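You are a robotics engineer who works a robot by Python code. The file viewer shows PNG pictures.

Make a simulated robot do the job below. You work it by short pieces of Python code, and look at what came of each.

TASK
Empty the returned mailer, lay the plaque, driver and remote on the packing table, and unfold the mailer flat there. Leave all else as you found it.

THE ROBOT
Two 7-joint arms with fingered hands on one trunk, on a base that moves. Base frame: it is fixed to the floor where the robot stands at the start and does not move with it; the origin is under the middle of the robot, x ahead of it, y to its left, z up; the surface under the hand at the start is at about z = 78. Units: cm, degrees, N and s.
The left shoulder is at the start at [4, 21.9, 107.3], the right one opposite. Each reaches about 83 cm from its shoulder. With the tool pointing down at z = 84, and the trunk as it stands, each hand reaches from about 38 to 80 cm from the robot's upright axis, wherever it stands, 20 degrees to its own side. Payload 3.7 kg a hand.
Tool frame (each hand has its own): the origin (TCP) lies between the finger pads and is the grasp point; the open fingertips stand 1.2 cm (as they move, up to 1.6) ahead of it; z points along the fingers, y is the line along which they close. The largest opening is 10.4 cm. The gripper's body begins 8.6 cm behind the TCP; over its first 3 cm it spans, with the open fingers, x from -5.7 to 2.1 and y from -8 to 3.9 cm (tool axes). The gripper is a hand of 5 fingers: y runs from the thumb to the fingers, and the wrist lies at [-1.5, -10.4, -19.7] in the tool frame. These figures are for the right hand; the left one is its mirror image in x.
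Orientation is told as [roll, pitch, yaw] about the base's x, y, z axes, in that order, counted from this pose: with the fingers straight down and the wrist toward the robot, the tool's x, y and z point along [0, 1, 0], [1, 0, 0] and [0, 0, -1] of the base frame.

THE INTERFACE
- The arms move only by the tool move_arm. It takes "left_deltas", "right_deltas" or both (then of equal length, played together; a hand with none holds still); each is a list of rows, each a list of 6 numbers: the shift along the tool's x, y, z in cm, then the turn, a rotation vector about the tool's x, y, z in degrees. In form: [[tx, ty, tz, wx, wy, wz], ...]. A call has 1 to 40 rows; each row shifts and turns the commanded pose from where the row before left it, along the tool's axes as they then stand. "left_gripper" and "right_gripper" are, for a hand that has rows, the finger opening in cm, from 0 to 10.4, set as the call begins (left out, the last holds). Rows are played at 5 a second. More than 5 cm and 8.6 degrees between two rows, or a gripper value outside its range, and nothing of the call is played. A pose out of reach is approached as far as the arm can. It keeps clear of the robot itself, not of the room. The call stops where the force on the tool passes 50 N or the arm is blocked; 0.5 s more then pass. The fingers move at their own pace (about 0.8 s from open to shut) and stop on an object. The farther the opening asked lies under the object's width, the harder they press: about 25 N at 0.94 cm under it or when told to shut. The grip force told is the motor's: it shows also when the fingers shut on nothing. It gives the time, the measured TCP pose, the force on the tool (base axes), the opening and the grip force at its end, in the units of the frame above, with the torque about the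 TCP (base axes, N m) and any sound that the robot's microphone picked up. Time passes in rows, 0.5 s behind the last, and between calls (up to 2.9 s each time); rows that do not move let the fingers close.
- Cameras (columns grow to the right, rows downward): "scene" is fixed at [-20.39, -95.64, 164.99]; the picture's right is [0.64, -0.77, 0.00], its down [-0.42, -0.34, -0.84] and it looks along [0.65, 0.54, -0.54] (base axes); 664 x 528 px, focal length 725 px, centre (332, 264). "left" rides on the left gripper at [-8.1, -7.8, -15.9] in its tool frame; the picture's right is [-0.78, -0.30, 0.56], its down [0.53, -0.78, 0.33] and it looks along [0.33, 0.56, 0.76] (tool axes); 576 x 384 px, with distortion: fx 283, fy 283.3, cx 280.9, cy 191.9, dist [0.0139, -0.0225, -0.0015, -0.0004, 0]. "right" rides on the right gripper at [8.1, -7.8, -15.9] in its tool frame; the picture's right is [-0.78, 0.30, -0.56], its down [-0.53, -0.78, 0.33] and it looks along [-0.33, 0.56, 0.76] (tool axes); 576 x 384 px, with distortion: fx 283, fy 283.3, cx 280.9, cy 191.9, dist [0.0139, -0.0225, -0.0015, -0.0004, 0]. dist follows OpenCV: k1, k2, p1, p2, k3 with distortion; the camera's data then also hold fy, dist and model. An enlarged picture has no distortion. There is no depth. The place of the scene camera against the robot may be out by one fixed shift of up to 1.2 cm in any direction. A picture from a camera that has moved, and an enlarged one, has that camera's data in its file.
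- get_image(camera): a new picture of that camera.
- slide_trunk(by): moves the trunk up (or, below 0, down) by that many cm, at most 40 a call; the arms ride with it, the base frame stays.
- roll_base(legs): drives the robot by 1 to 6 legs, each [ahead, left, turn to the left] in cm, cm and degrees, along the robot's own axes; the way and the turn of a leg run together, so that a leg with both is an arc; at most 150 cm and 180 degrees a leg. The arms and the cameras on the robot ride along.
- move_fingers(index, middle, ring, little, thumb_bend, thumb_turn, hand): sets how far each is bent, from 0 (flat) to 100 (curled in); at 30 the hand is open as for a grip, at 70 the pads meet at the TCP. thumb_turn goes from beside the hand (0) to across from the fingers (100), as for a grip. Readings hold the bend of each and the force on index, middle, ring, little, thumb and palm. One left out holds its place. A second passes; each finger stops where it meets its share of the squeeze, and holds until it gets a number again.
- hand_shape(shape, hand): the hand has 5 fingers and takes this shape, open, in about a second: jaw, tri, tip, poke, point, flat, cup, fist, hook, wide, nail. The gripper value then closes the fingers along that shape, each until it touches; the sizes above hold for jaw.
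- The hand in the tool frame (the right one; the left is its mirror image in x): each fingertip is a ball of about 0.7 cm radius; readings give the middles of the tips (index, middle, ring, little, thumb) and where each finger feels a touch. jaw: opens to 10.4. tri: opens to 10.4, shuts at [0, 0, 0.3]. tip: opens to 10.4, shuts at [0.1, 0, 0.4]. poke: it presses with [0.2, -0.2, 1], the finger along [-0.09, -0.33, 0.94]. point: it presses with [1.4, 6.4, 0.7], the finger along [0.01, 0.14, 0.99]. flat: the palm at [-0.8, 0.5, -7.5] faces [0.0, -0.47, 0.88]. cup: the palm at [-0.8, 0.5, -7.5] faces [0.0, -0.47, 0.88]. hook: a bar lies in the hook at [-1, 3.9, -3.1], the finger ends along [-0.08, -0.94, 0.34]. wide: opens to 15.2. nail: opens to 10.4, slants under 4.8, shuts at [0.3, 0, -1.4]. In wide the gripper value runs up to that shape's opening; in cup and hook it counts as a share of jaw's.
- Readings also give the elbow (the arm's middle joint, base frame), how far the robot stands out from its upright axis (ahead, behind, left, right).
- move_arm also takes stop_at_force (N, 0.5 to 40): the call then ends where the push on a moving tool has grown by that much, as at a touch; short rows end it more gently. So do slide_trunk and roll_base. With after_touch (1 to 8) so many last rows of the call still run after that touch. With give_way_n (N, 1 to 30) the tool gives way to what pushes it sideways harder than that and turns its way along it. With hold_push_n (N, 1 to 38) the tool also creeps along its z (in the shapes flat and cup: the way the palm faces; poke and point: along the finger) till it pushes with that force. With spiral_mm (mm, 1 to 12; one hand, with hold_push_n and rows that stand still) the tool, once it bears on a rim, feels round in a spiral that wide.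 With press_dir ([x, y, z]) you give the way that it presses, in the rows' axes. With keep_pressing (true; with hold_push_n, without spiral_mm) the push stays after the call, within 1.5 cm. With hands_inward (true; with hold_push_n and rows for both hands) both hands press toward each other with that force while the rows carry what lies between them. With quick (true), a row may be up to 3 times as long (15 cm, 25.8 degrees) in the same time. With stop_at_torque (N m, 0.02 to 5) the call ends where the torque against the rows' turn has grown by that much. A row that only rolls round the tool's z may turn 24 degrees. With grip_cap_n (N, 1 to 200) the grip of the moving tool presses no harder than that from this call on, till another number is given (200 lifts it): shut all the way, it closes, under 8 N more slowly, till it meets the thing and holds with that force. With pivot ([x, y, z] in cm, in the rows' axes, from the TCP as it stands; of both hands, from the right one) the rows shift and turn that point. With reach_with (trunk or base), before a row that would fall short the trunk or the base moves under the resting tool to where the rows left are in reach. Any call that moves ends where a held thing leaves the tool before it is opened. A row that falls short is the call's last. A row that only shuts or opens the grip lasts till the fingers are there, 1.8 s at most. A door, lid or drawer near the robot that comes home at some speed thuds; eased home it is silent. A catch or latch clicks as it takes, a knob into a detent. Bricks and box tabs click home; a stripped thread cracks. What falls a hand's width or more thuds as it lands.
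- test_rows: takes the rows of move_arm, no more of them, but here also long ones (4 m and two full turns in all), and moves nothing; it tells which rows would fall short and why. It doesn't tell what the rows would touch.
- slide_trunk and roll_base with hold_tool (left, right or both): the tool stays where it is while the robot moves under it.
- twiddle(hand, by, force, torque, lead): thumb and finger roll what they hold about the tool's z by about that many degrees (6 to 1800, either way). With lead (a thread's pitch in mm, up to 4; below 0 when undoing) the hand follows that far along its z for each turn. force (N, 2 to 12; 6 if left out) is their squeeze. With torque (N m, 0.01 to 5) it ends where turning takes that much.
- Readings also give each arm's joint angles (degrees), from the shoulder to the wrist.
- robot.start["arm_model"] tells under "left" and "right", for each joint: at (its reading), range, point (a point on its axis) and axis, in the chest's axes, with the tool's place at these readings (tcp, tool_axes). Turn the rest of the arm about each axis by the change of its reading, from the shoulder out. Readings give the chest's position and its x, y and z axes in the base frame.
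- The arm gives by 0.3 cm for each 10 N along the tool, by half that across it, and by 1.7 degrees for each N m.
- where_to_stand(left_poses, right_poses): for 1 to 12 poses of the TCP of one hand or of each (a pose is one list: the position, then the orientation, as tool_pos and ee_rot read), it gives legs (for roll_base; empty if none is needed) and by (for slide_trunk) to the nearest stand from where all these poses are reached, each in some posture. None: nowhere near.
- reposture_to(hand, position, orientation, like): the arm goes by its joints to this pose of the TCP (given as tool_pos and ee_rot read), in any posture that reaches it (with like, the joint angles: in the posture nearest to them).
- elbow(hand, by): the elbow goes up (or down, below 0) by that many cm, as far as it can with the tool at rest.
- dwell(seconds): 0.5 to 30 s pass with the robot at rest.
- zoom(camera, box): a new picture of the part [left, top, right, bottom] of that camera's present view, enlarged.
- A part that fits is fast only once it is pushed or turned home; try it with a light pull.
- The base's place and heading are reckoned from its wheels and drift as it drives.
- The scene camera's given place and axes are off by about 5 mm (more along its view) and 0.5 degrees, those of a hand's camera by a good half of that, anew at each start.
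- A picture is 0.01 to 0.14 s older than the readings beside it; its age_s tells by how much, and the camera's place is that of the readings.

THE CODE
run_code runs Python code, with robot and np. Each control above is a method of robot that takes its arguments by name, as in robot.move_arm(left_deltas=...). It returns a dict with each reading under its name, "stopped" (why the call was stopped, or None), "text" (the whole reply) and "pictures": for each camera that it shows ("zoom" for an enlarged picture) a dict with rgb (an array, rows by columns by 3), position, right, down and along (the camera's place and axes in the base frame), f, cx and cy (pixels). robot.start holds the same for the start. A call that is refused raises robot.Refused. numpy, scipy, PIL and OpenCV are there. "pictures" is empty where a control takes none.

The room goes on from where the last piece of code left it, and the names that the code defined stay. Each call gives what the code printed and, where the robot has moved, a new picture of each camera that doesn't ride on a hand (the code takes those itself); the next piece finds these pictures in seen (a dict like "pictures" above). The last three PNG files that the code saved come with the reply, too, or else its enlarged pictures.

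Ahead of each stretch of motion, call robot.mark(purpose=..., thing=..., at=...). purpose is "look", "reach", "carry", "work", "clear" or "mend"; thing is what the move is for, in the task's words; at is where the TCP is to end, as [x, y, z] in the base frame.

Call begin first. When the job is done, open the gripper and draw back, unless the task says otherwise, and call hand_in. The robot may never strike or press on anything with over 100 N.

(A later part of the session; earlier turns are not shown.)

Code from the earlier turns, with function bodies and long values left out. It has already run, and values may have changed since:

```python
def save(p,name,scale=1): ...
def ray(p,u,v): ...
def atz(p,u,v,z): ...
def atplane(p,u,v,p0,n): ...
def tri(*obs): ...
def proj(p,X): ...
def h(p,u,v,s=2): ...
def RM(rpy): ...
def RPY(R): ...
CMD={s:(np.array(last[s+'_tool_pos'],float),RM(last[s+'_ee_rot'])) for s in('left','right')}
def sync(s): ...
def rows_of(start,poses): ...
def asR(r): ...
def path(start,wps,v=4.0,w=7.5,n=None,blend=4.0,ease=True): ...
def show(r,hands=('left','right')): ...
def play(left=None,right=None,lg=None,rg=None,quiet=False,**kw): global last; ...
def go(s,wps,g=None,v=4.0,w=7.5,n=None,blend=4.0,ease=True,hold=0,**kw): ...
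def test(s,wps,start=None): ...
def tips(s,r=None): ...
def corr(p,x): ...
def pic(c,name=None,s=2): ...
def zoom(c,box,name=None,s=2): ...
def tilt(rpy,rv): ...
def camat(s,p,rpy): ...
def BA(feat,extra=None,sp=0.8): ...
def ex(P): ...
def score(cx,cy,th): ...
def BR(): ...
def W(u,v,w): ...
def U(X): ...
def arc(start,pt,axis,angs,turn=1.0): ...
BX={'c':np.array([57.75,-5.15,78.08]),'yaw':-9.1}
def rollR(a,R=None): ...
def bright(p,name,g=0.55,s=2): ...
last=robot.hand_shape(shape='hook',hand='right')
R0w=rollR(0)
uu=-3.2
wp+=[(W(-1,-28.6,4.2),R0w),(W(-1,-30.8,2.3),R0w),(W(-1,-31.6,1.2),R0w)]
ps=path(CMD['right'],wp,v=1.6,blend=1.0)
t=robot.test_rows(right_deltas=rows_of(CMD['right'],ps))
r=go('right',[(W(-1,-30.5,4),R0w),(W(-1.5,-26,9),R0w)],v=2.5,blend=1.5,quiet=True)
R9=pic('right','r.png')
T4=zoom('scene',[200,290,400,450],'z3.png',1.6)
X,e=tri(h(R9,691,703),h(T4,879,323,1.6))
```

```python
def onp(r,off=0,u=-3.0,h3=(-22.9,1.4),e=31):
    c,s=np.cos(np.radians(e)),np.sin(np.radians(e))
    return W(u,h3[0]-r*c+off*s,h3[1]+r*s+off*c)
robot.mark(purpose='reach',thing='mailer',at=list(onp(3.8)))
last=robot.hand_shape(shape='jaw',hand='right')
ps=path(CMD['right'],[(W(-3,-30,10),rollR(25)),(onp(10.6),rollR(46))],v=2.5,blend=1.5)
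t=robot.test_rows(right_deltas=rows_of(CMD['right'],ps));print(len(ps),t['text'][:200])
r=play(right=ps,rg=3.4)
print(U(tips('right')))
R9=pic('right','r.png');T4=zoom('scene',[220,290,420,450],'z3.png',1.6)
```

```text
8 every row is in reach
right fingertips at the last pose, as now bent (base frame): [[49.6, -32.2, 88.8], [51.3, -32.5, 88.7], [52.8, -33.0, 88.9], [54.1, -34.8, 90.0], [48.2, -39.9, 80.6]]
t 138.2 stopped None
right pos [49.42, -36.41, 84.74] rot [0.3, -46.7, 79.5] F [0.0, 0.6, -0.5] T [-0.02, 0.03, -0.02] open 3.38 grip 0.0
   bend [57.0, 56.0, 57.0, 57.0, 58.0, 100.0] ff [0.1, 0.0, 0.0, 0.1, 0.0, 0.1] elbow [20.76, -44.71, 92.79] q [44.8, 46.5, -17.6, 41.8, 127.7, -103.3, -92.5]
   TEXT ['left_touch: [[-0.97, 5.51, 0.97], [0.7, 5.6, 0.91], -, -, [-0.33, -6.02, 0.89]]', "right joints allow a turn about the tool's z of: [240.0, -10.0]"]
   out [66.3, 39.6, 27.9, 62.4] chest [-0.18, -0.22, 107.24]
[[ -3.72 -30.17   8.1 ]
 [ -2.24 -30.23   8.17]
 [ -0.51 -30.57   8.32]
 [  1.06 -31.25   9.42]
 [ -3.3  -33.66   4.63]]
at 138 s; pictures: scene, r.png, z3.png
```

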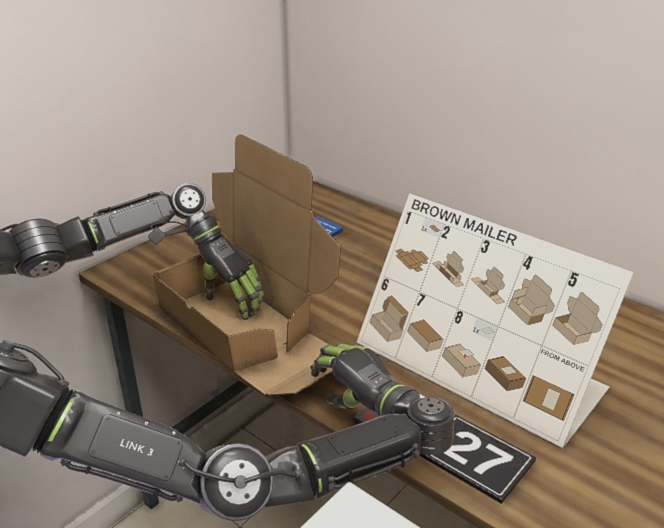

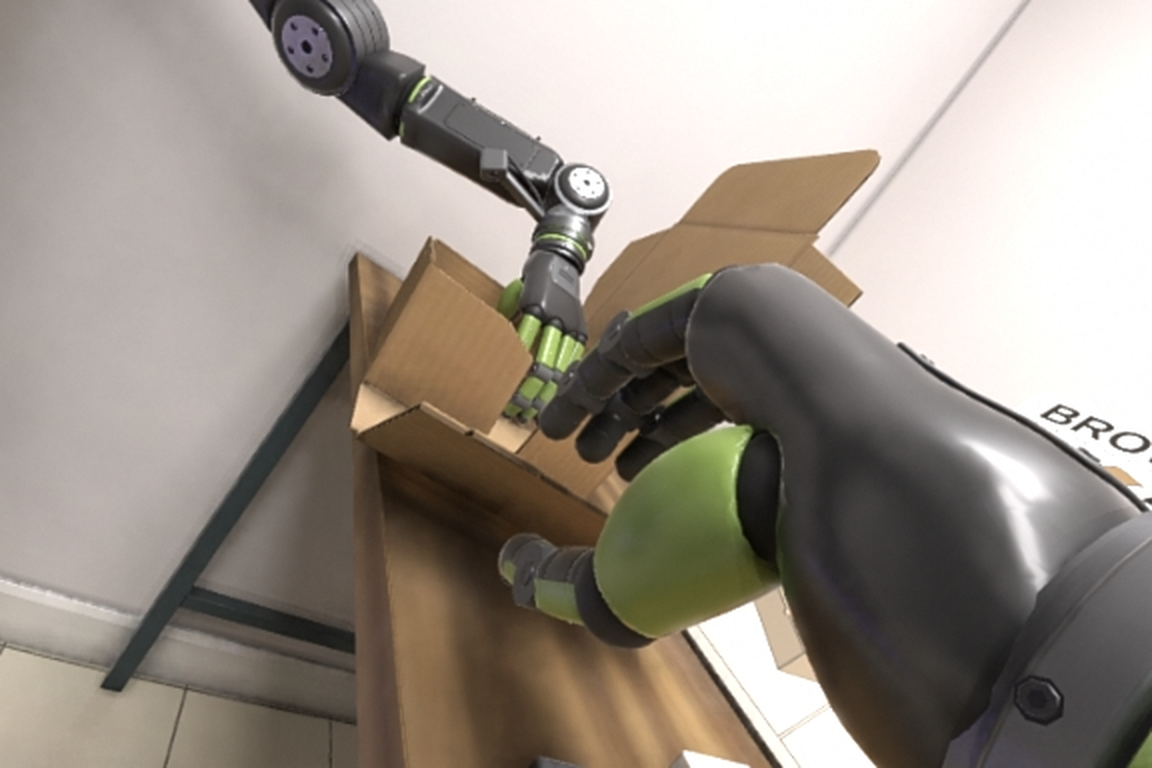

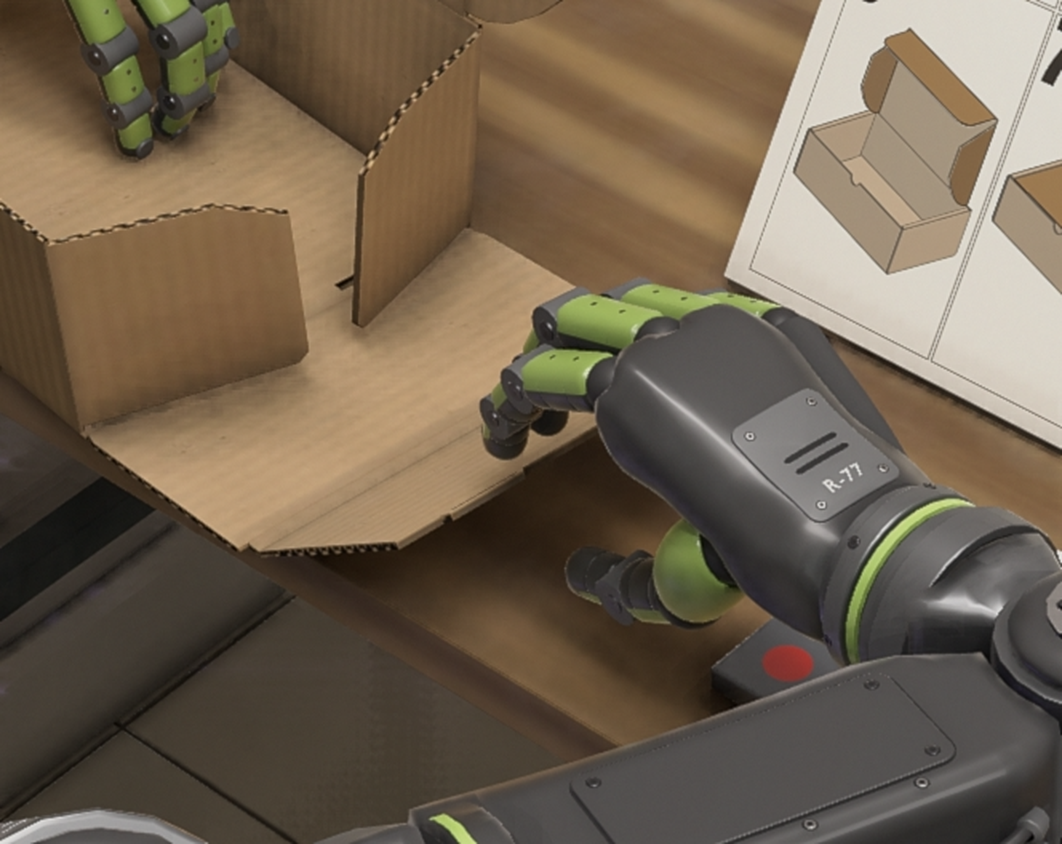

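```python
print(CMD, BX)
ps=pic('scene','s.png')
pr=pic('right','r.png')
pl=pic('left','l.png')
```

```text
{'left': (array([60.13, -1.3 , 79.37]), array([[ 1.  ,  0.02,  0.01],
       [ 0.02, -1.  , -0.01],
       [ 0.01,  0.01, -1.  ]])), 'right': (array([ 49.73, -36.26,  84.94]), array([[-0.99,  0.11,  0.11],
       [ 0.16,  0.69,  0.71],
       [-0.  ,  0.72, -0.69]]))} {'c': array([57.75, -5.15, 78.08]), 'yaw': -9.1}
at 138 s; pictures: s.png, r.png, l.png
```

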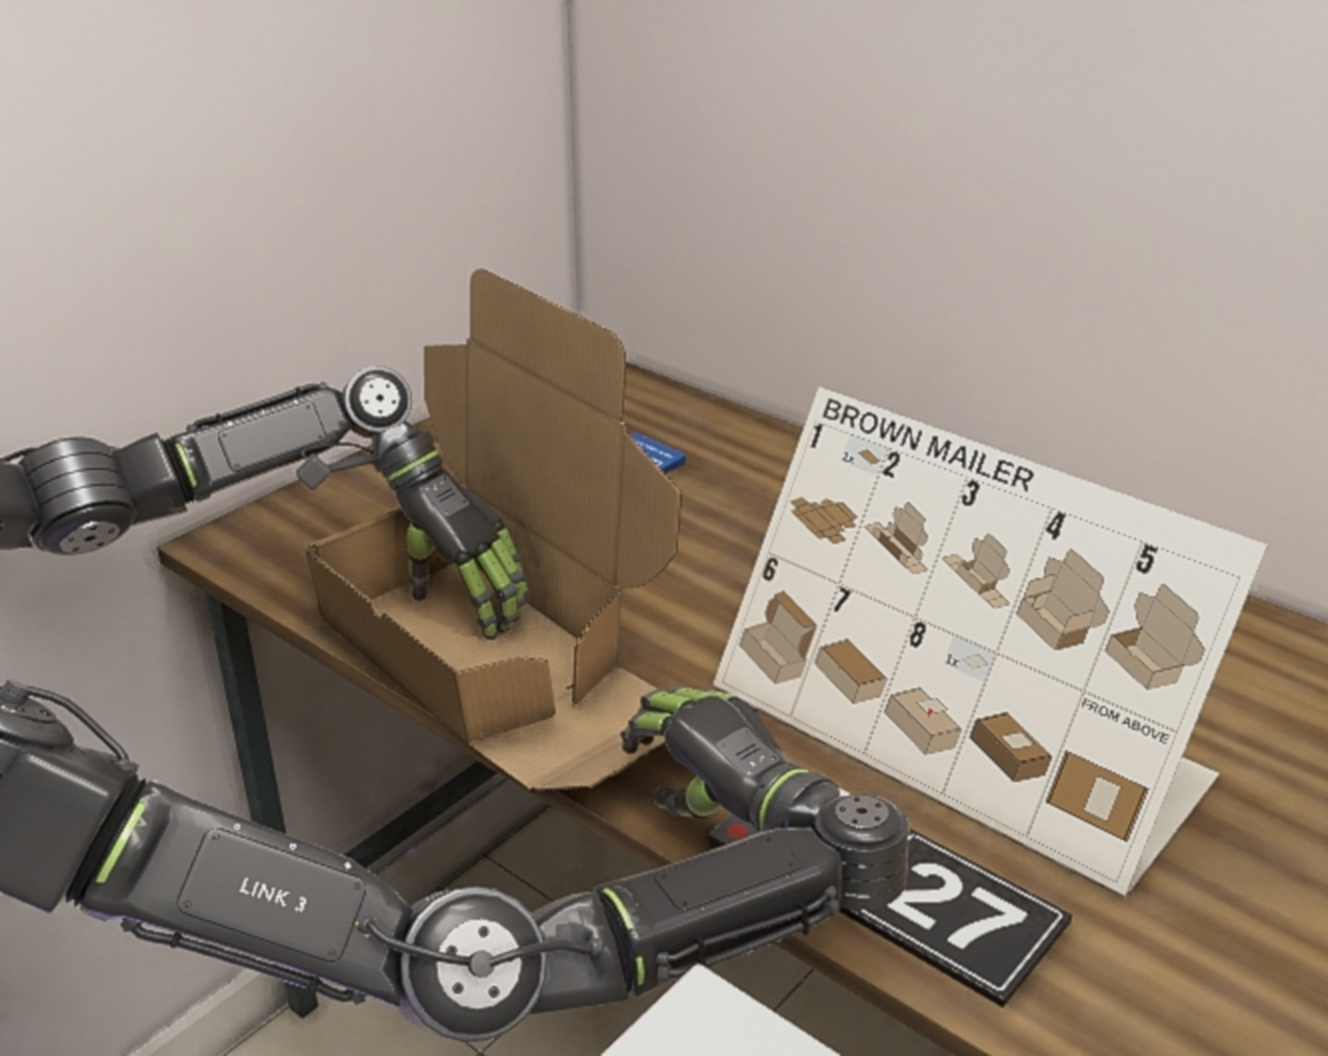

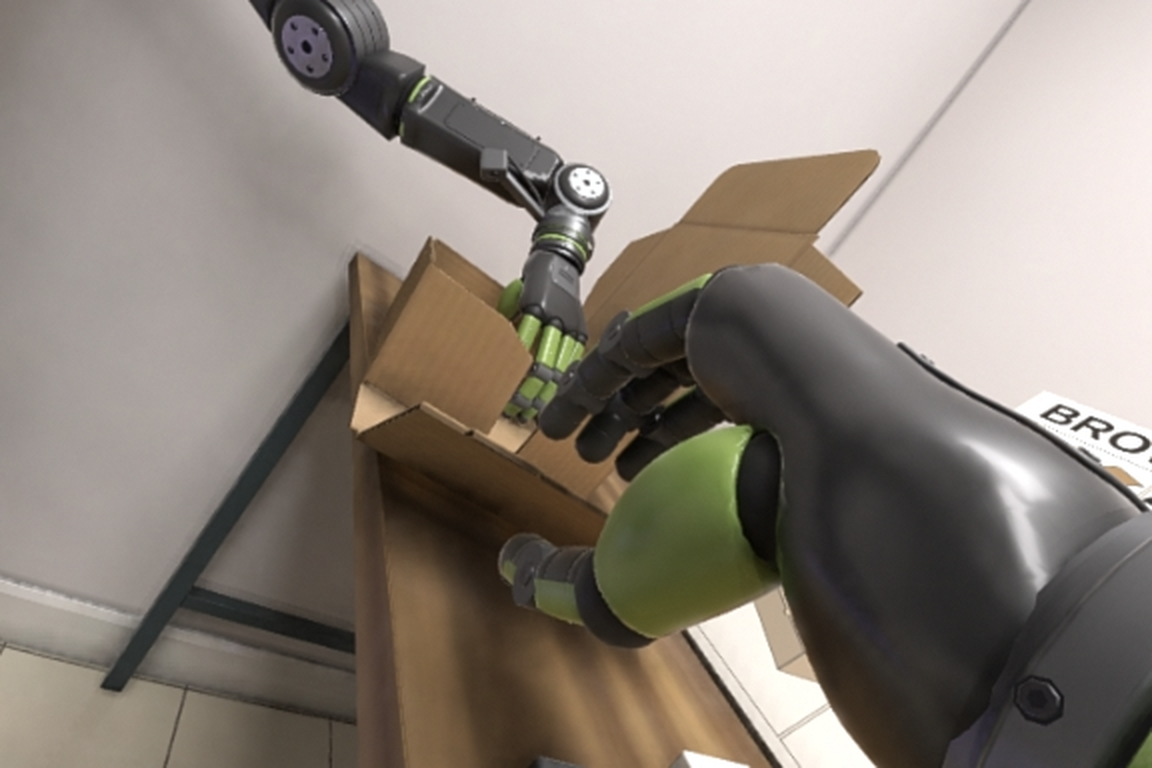

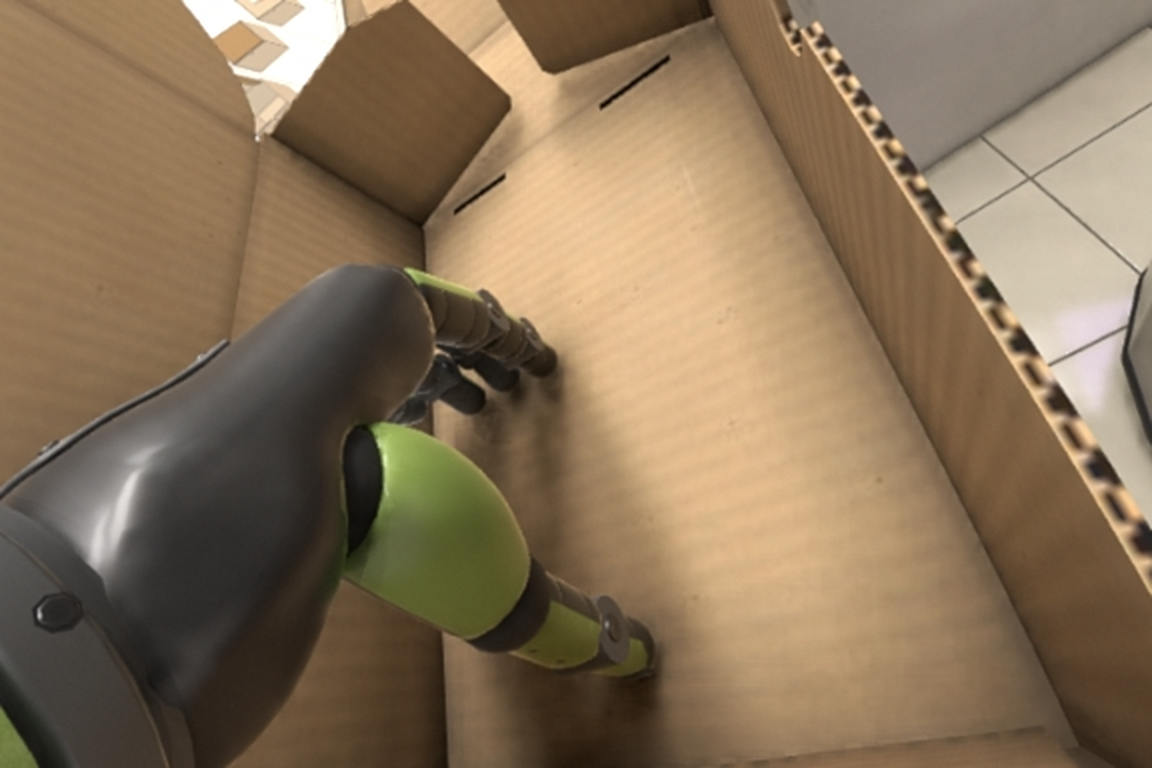

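```python
z1=zoom('scene',[215,280,345,400],'z1.png')
z2=zoom('right',[165,110,315,270],'z2.png')
z3=zoom('left',[110,0,380,130],'z3.png')
print(z1['rgb'].shape,z2['rgb'].shape,z3['rgb'].shape)
```

```text
(528, 664, 3) (384, 576, 3) (384, 576, 3)
at 138 s; pictures: z1.png, z2.png, z3.png
```

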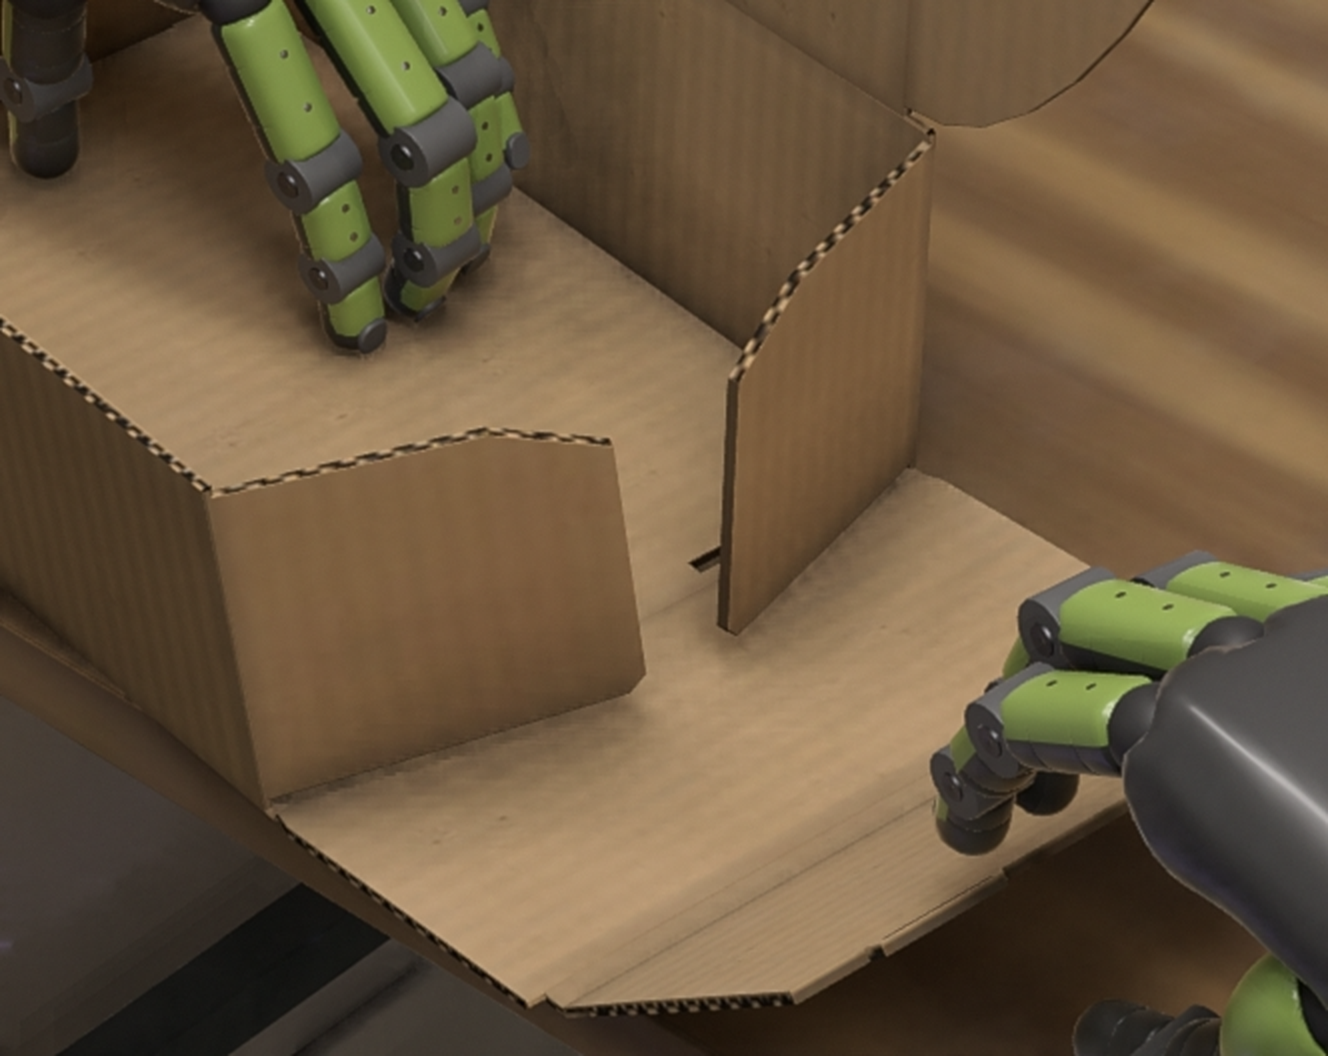

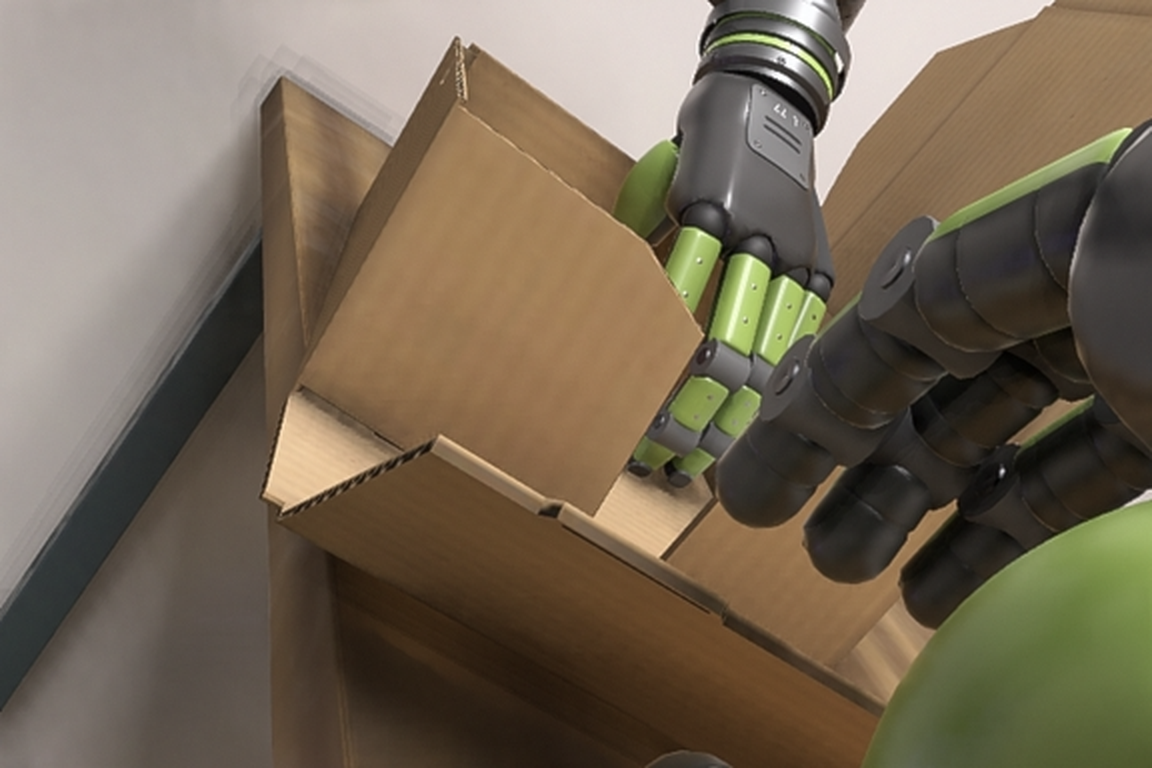

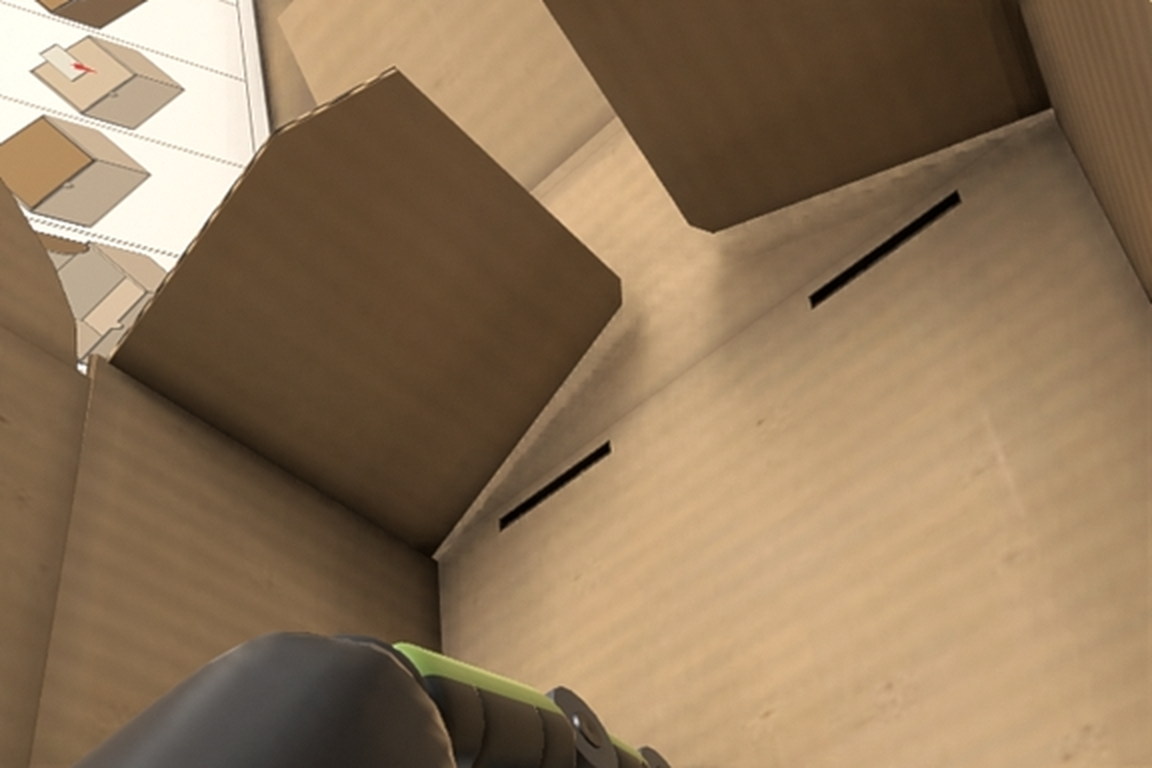

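```python
for nm,obs in {
 'front ear low corner':[h(z1,630,692),h(z3,713,232)],
 'front ear low corner2':[h(z1,645,673),h(z3,690,224)],
 'back ear low corner':[h(z1,735,634),h(z3,621,303)],
 'back ear top tip':[h(z1,730,378),h(z3,395,68)],
 'front ear top tip':[h(z1,610,443),h(z2,705,330)],
 'front ear root low':[h(z1,275,803),h(z3,1050,110)],
 'panel free corner front':[h(z1,793,996),h(z2,436,440)],
 'h3 front':[h(z1,566,1012),h(z2,280,516)],
 'h2 front':[h(z1,530,1003),h(z2,262,497)],
}.items():
    X,e=tri(*obs);print(nm,np.round(U(X),2),e)
print(np.round(U(tips('right')),2))
```

```text
front ear low corner [ -1.42 -16.33   0.95] [0.14, 0.14]
front ear low corner2 [ -1.1  -16.46   1.38] [0.15, 0.15]
back ear low corner [  1.36 -16.33   0.99] [0.1, 0.1]
back ear top tip [  1.52 -16.36   7.8 ] [0.16, 0.16]
front ear top tip [ -1.96 -16.75   7.97] [0.06, 0.06]
front ear root low [ -8.7  -13.63   0.23] [0.1, 0.1]
panel free corner front [ -8.39 -30.61   6.29] [0.1, 0.1]
h3 front [ -8.6  -23.55   1.28] [0.16, 0.16]
h2 front [ -8.95 -22.78   1.14] [0.11, 0.11]
[[ -3.72 -30.17   8.1 ]
 [ -2.24 -30.23   8.17]
 [ -0.51 -30.57   8.32]
 [  1.06 -31.25   9.42]
 [ -3.3  -33.66   4.63]]
at 138 s; pictures: none, as the robot has not moved
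```

```python
kw=dict(h3=(-23.2,1.35),e=33.5)
pp=onp(4.2,**kw)
robot.mark(purpose='reach',thing='mailer right side flap',at=[float(x) for x in pp])
go('right',[(onp(8.5,-0.1,**kw),rollR(46)),(onp(4.2,0.1,**kw),rollR(46))],v=2.5,blend=1.5,stop_at_force=6)
if not last['stopped']:
    play(right=[CMD['right']],rg=0,grip_cap_n=12)
print(np.round(U(tips('right')),2),np.round(U(last['right_tool_pos']),2))
z1=zoom('scene',[215,280,385,430],'z1.png');pr=pic('right','r.png')
```

```text
t 141.2 stopped None
right pos [50.19, -31.04, 81.65] rot [0.3, -46.4, 79.5] F [-0.3, 0.4, -0.6] T [-0.03, 0.0, 0.03] open 3.29 grip 0.0
   bend [57.0, 57.0, 57.0, 57.0, 58.0, 100.0] ff [0.0, 0.0, 0.1, 0.0, 0.1, 0.1] elbow [20.34, -43.35, 90.13] q [39.1, 43.8, -19.3, 50.4, 128.8, -94.5, -92.2]
   TEXT ['left_touch: [[-0.98, 5.46, 0.91], [0.68, 5.61, 1.0], -, -, [-0.37, -5.98, 0.86]]', "right joints allow a turn about the tool's z of: [80.0, -30.0]"]
   out [66.3, 39.6, 27.9, 57.1] chest [-0.11, -0.33, 106.99]
t 143.7 stopped None
right pos [50.22, -31.01, 81.68] rot [0.2, -46.5, 80.0] F [0.1, 0.3, -0.3] T [0.0, -0.12, 0.06] open 0.0 grip 12.2
   bend [70.0, 70.0, 71.0, 71.0, 70.0, 100.0] ff [4.6, 3.5, 2.1, 1.2, 10.9, 0.0] elbow [20.34, -43.35, 90.13] q [39.2, 43.8, -19.3, 50.3, 128.8, -94.6, -92.4]
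   TEXT ['left_touch: [[-0.85, 5.44, 1.03], [0.73, 5.64, 1.02], -, -, [-0.39, -5.99, 0.91]]', 'right_touch: [[0.69, 0.03, 0.56], [-1.11, -0.02, 0.56], [-2.69, 0.0, 0.1], [-4.25, -0.18, -1.09], [0.03, -0.33, 0.32]]', "right joints allow a turn about the tool's z of: [80.0, -30.0]"]
   out [66.3, 39.6, 27.9, 57.1] chest [-0.1, -0.32, 106.99]
[[ -4.04 -26.03   3.65]
 [ -2.28 -26.13   3.71]
 [ -0.69 -26.4    3.91]
 [  0.87 -27.45   4.61]
 [ -3.36 -27.07   2.85]] [ -3.35 -26.73   3.6 ]
at 144 s; pictures: scene, z1.png, r.png
```

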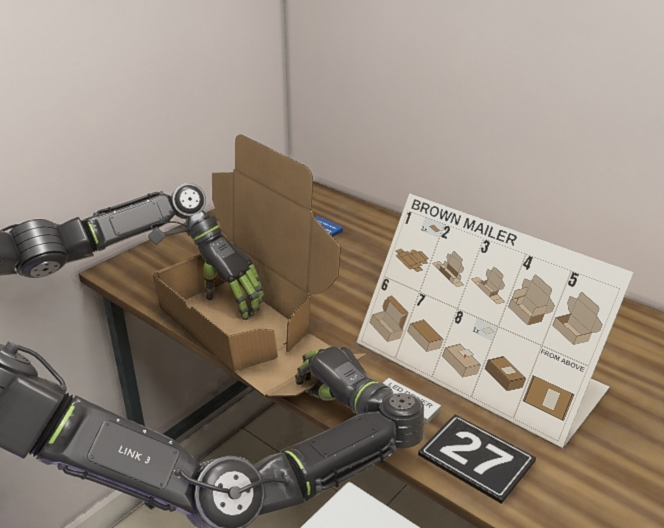

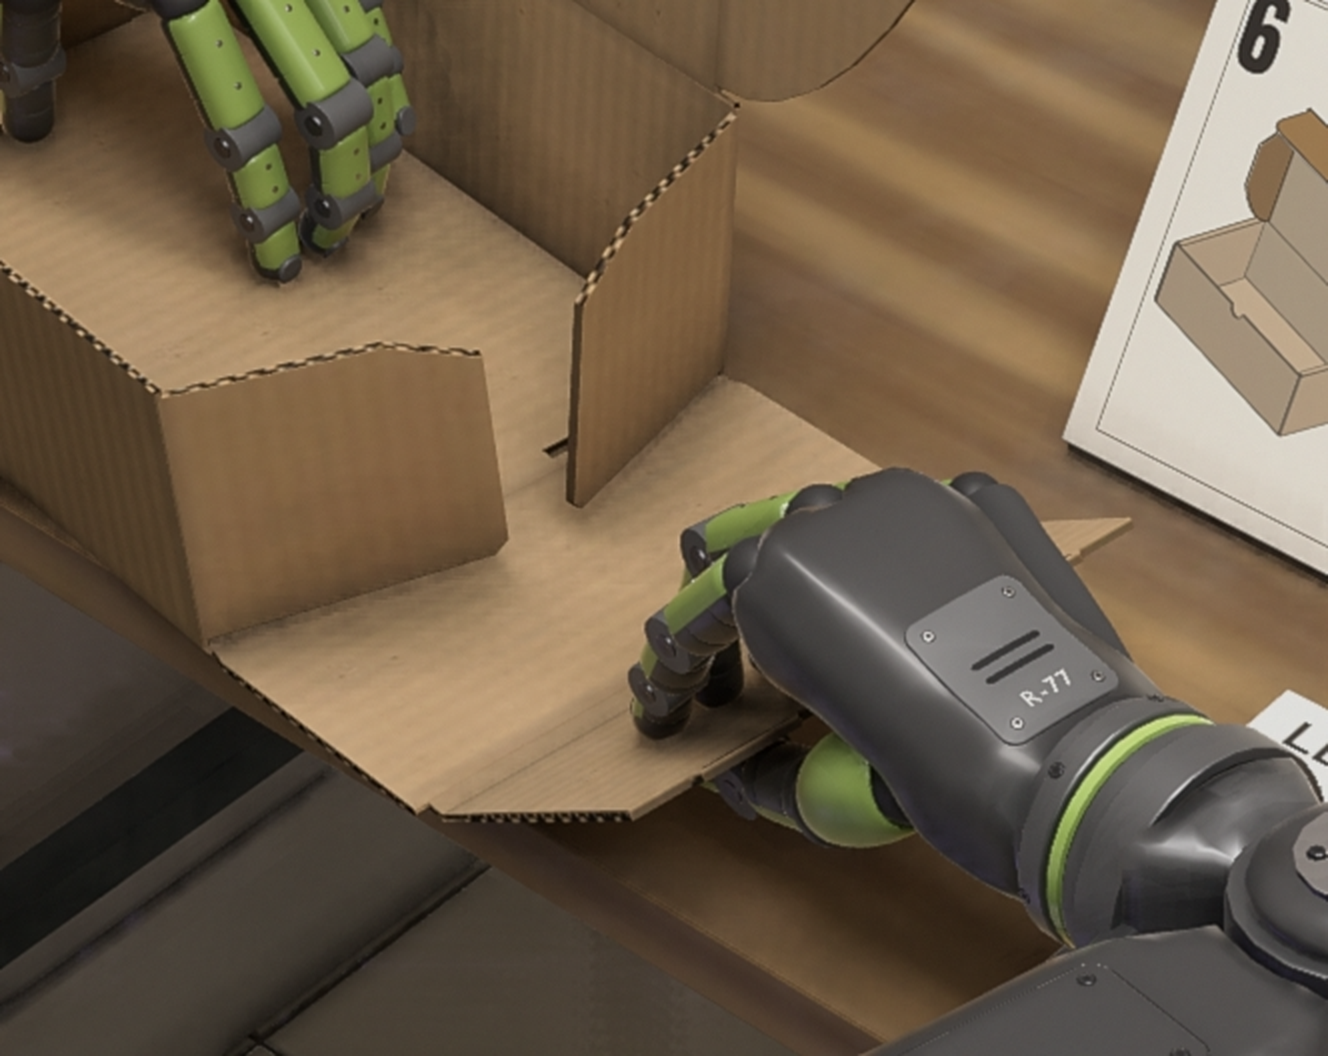

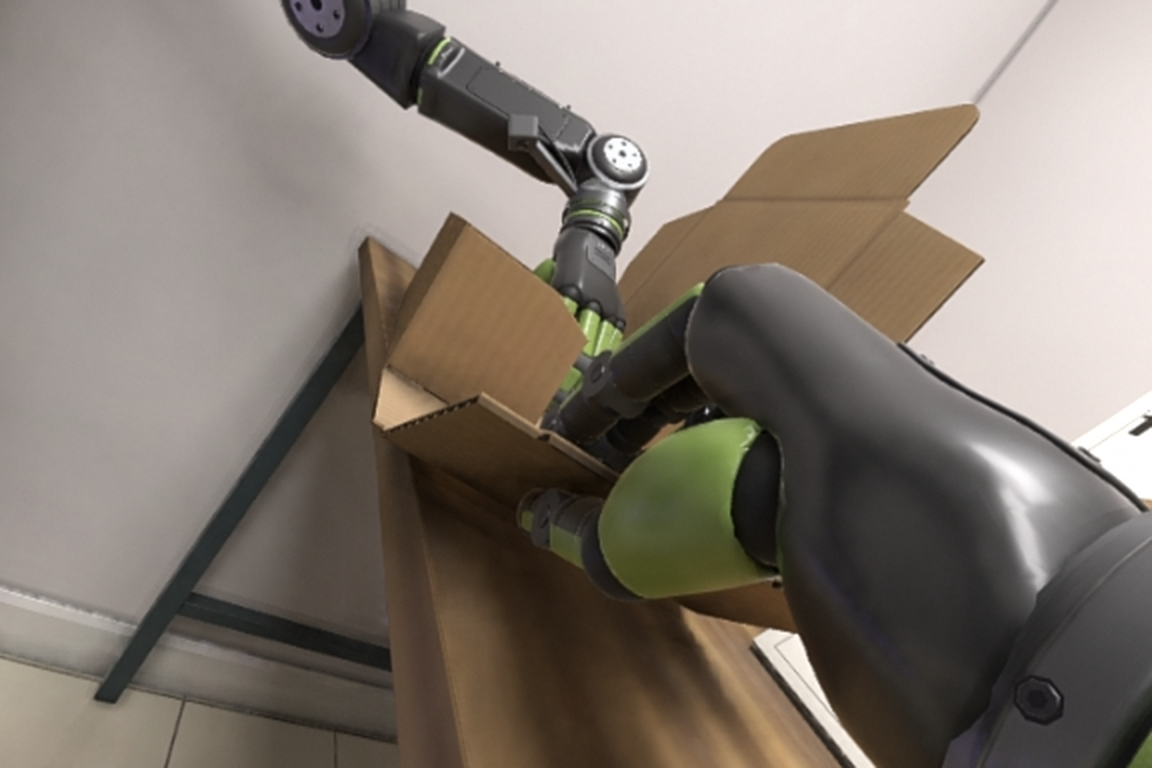

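```python
cT=np.array([0,-0.15,0.42])
def flapR(a1,a2,roll,u=-3.35,L1=9.75,L2=3.95,h1=(-13.45,0.2)):
    a1,a2=np.radians([a1,a2]);R=rollR(roll)
    return (W(u,h1[0]-L1*np.cos(a1)-L2*np.cos(a2),h1[1]+L1*np.sin(a1)+L2*np.sin(a2))-R@cT,R)
print(U(flapR(6,33,46)[0]),U(CMD['right'][0]))
d0=CMD['right'][0]-flapR(6,33,46)[0]
ps=[]
for a1 in np.linspace(6,66,25)[1:]:
    a2=np.interp(a1,[6,34,66],[33,36,41]);ro=np.interp(a1,[6,30,66],[46,52,60])
    p,R=flapR(a1,a2,ro);ps.append((p+d0*np.interp(a1,[6,66],[1,0.5]),R))
print(d0)
test('right',[ps[5],ps[11],ps[17],ps[-1]])
robot.mark(purpose='work',thing='mailer right side flap',at=[float(x) for x in ps[-1][0]])
play(right=ps,stop_at_force=6)
print(np.round(U(last['right_tool_pos']),2),last['left_force'])
z1=zoom('scene',[215,280,385,430],'z1.png');pr=pic('right','r.png');pl=pic('left','l.png')
```

```text
[ -3.35 -26.66   3.77] [ -3.   -26.65   3.75]
[ 0.35 -0.05 -0.02]
every row is in reach
right fingertips at the last pose, as now bent (base frame): [[50.7, -24.6, 90.3], [52.4, -24.9, 90.3], [54.0, -25.5, 90.5], [55.3, -26.9, 90.9], [51.2, -25.4, 89.3]]
t 145.9 stopped stopped in row 9 (right hand): the force on the tool changed by as much as was asked; the commanded pose now lies on the row's line, as far along as the tool got
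right pos [50.33, -30.37, 84.36] rot [-0.1, -50.7, 80.7] F [0.3, 2.7, -1.8] T [-0.05, -0.13, 0.17] open 0.0 grip 12.4
   bend [71.0, 71.0, 71.0, 71.0, 70.0, 100.0] ff [3.2, 2.8, 2.4, 2.8, 11.5, 0.0] elbow [20.14, -43.26, 90.07] q [39.3, 43.2, -16.9, 51.8, 131.3, -95.4, -90.0]
   TEXT ['left_touch: [[-0.83, 5.57, 0.96], [0.68, 5.57, 1.02], -, -, [-0.35, -5.96, 0.93]]', 'right_touch: [[0.63, -0.02, 0.3], [-1.1, 0.02, 0.4], [-2.75, -0.07, -0.04], [-4.36, -0.02, -1.17], [-0.05, -0.27, 0.29]]', "right joints allow a turn about the tool's z of: [250.0, -20.0]", "stopped in row 9 (right hand): the force on the tool changed by as much as was asked; the commanded pose now lies on the row's line, as far along as the tool got"]
   out [66.3, 39.6, 27.9, 56.6] chest [-0.08, -0.3, 106.99]
[ -3.34 -26.08   6.28] [-0.7, -4.1, 30.8]
at 146 s; pictures: scene, z1.png, r.png, l.png
```

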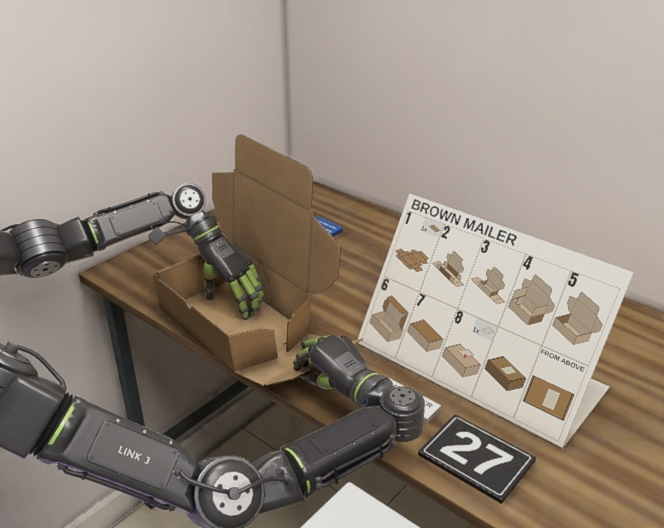

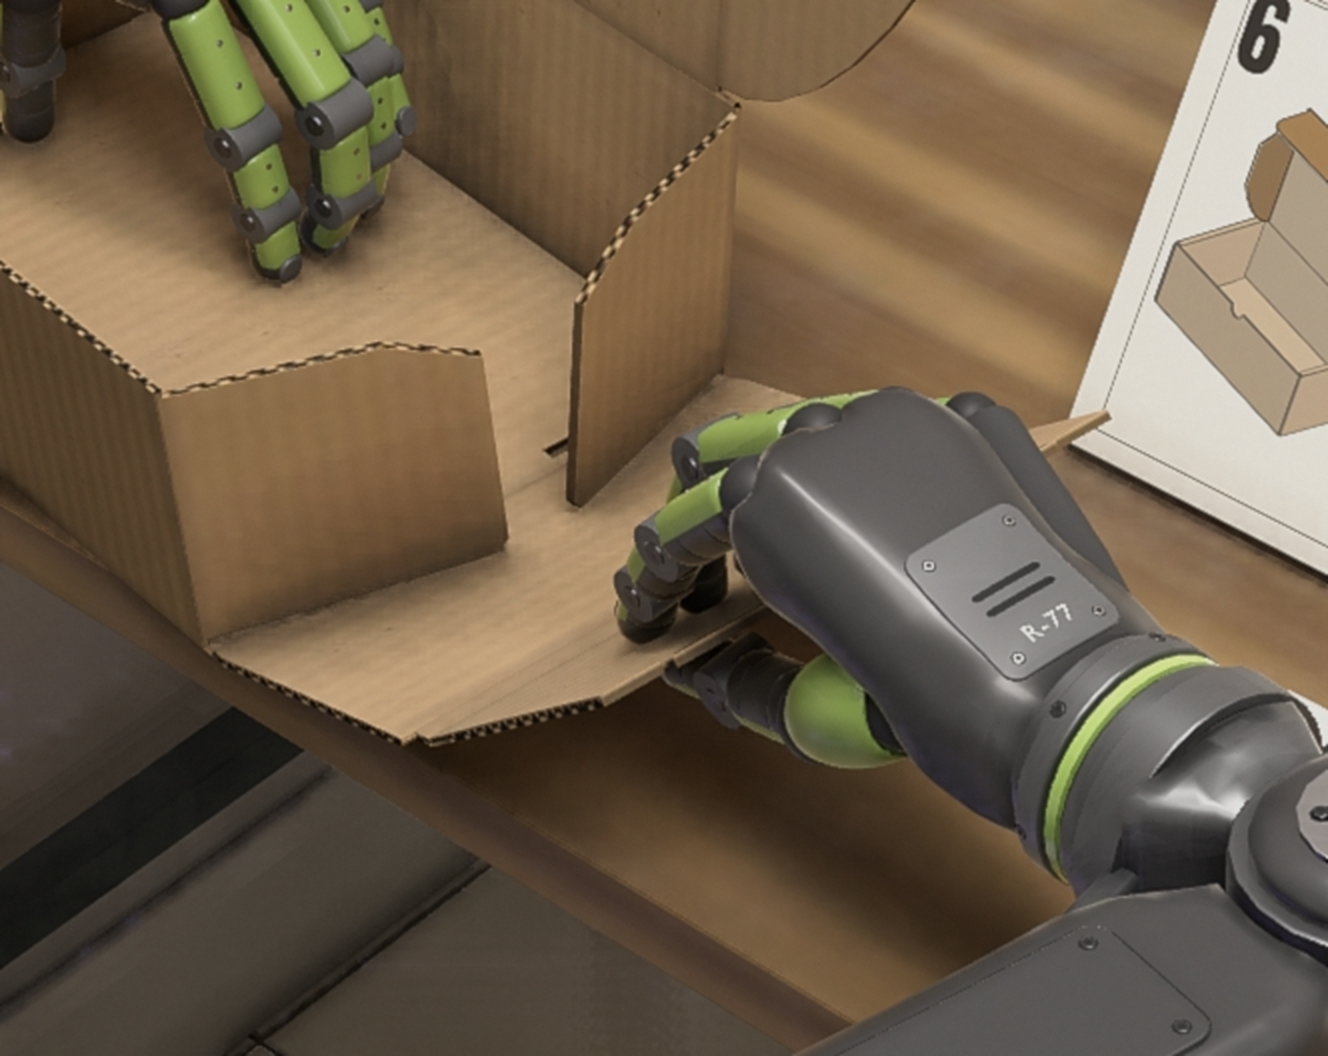

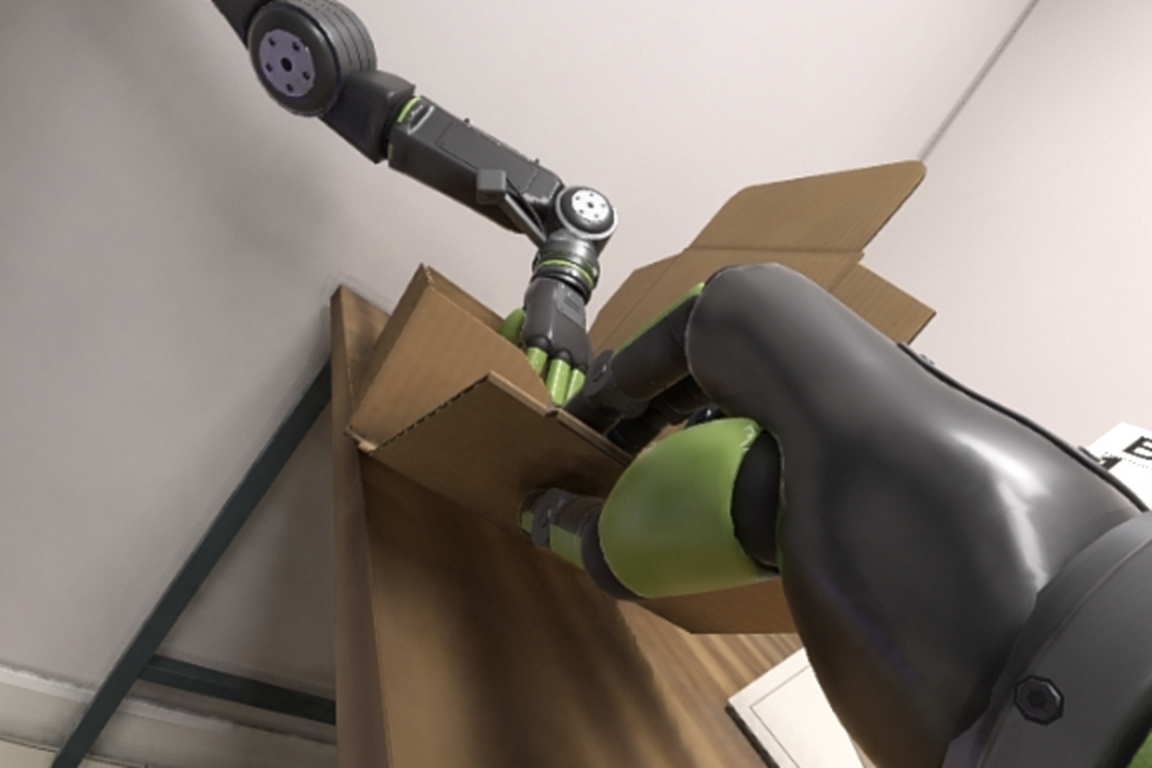

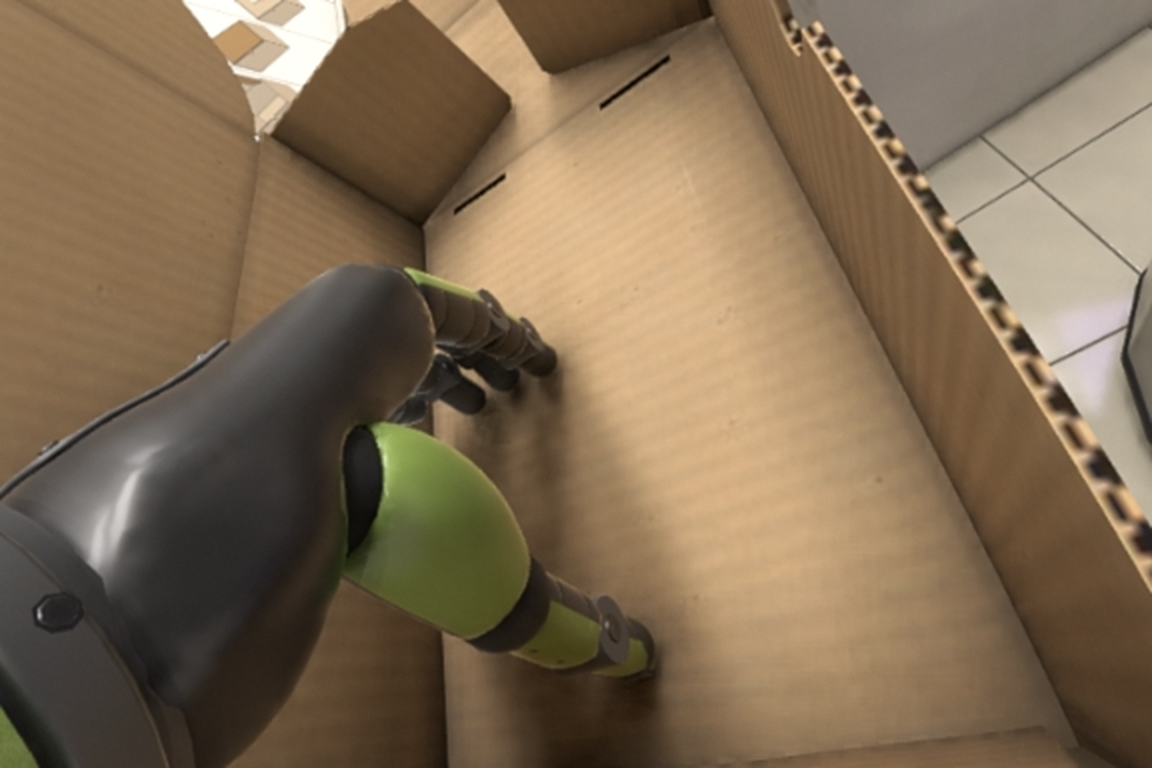

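```python
z1=zoom('scene',[225,320,335,400],'z1.png')
z2=zoom('right',[160,150,320,260],'z2.png')
z3=zoom('left',[190,0,360,115],'z3.png')
```

```text
at 146 s; pictures: z1.png, z2.png, z3.png
```

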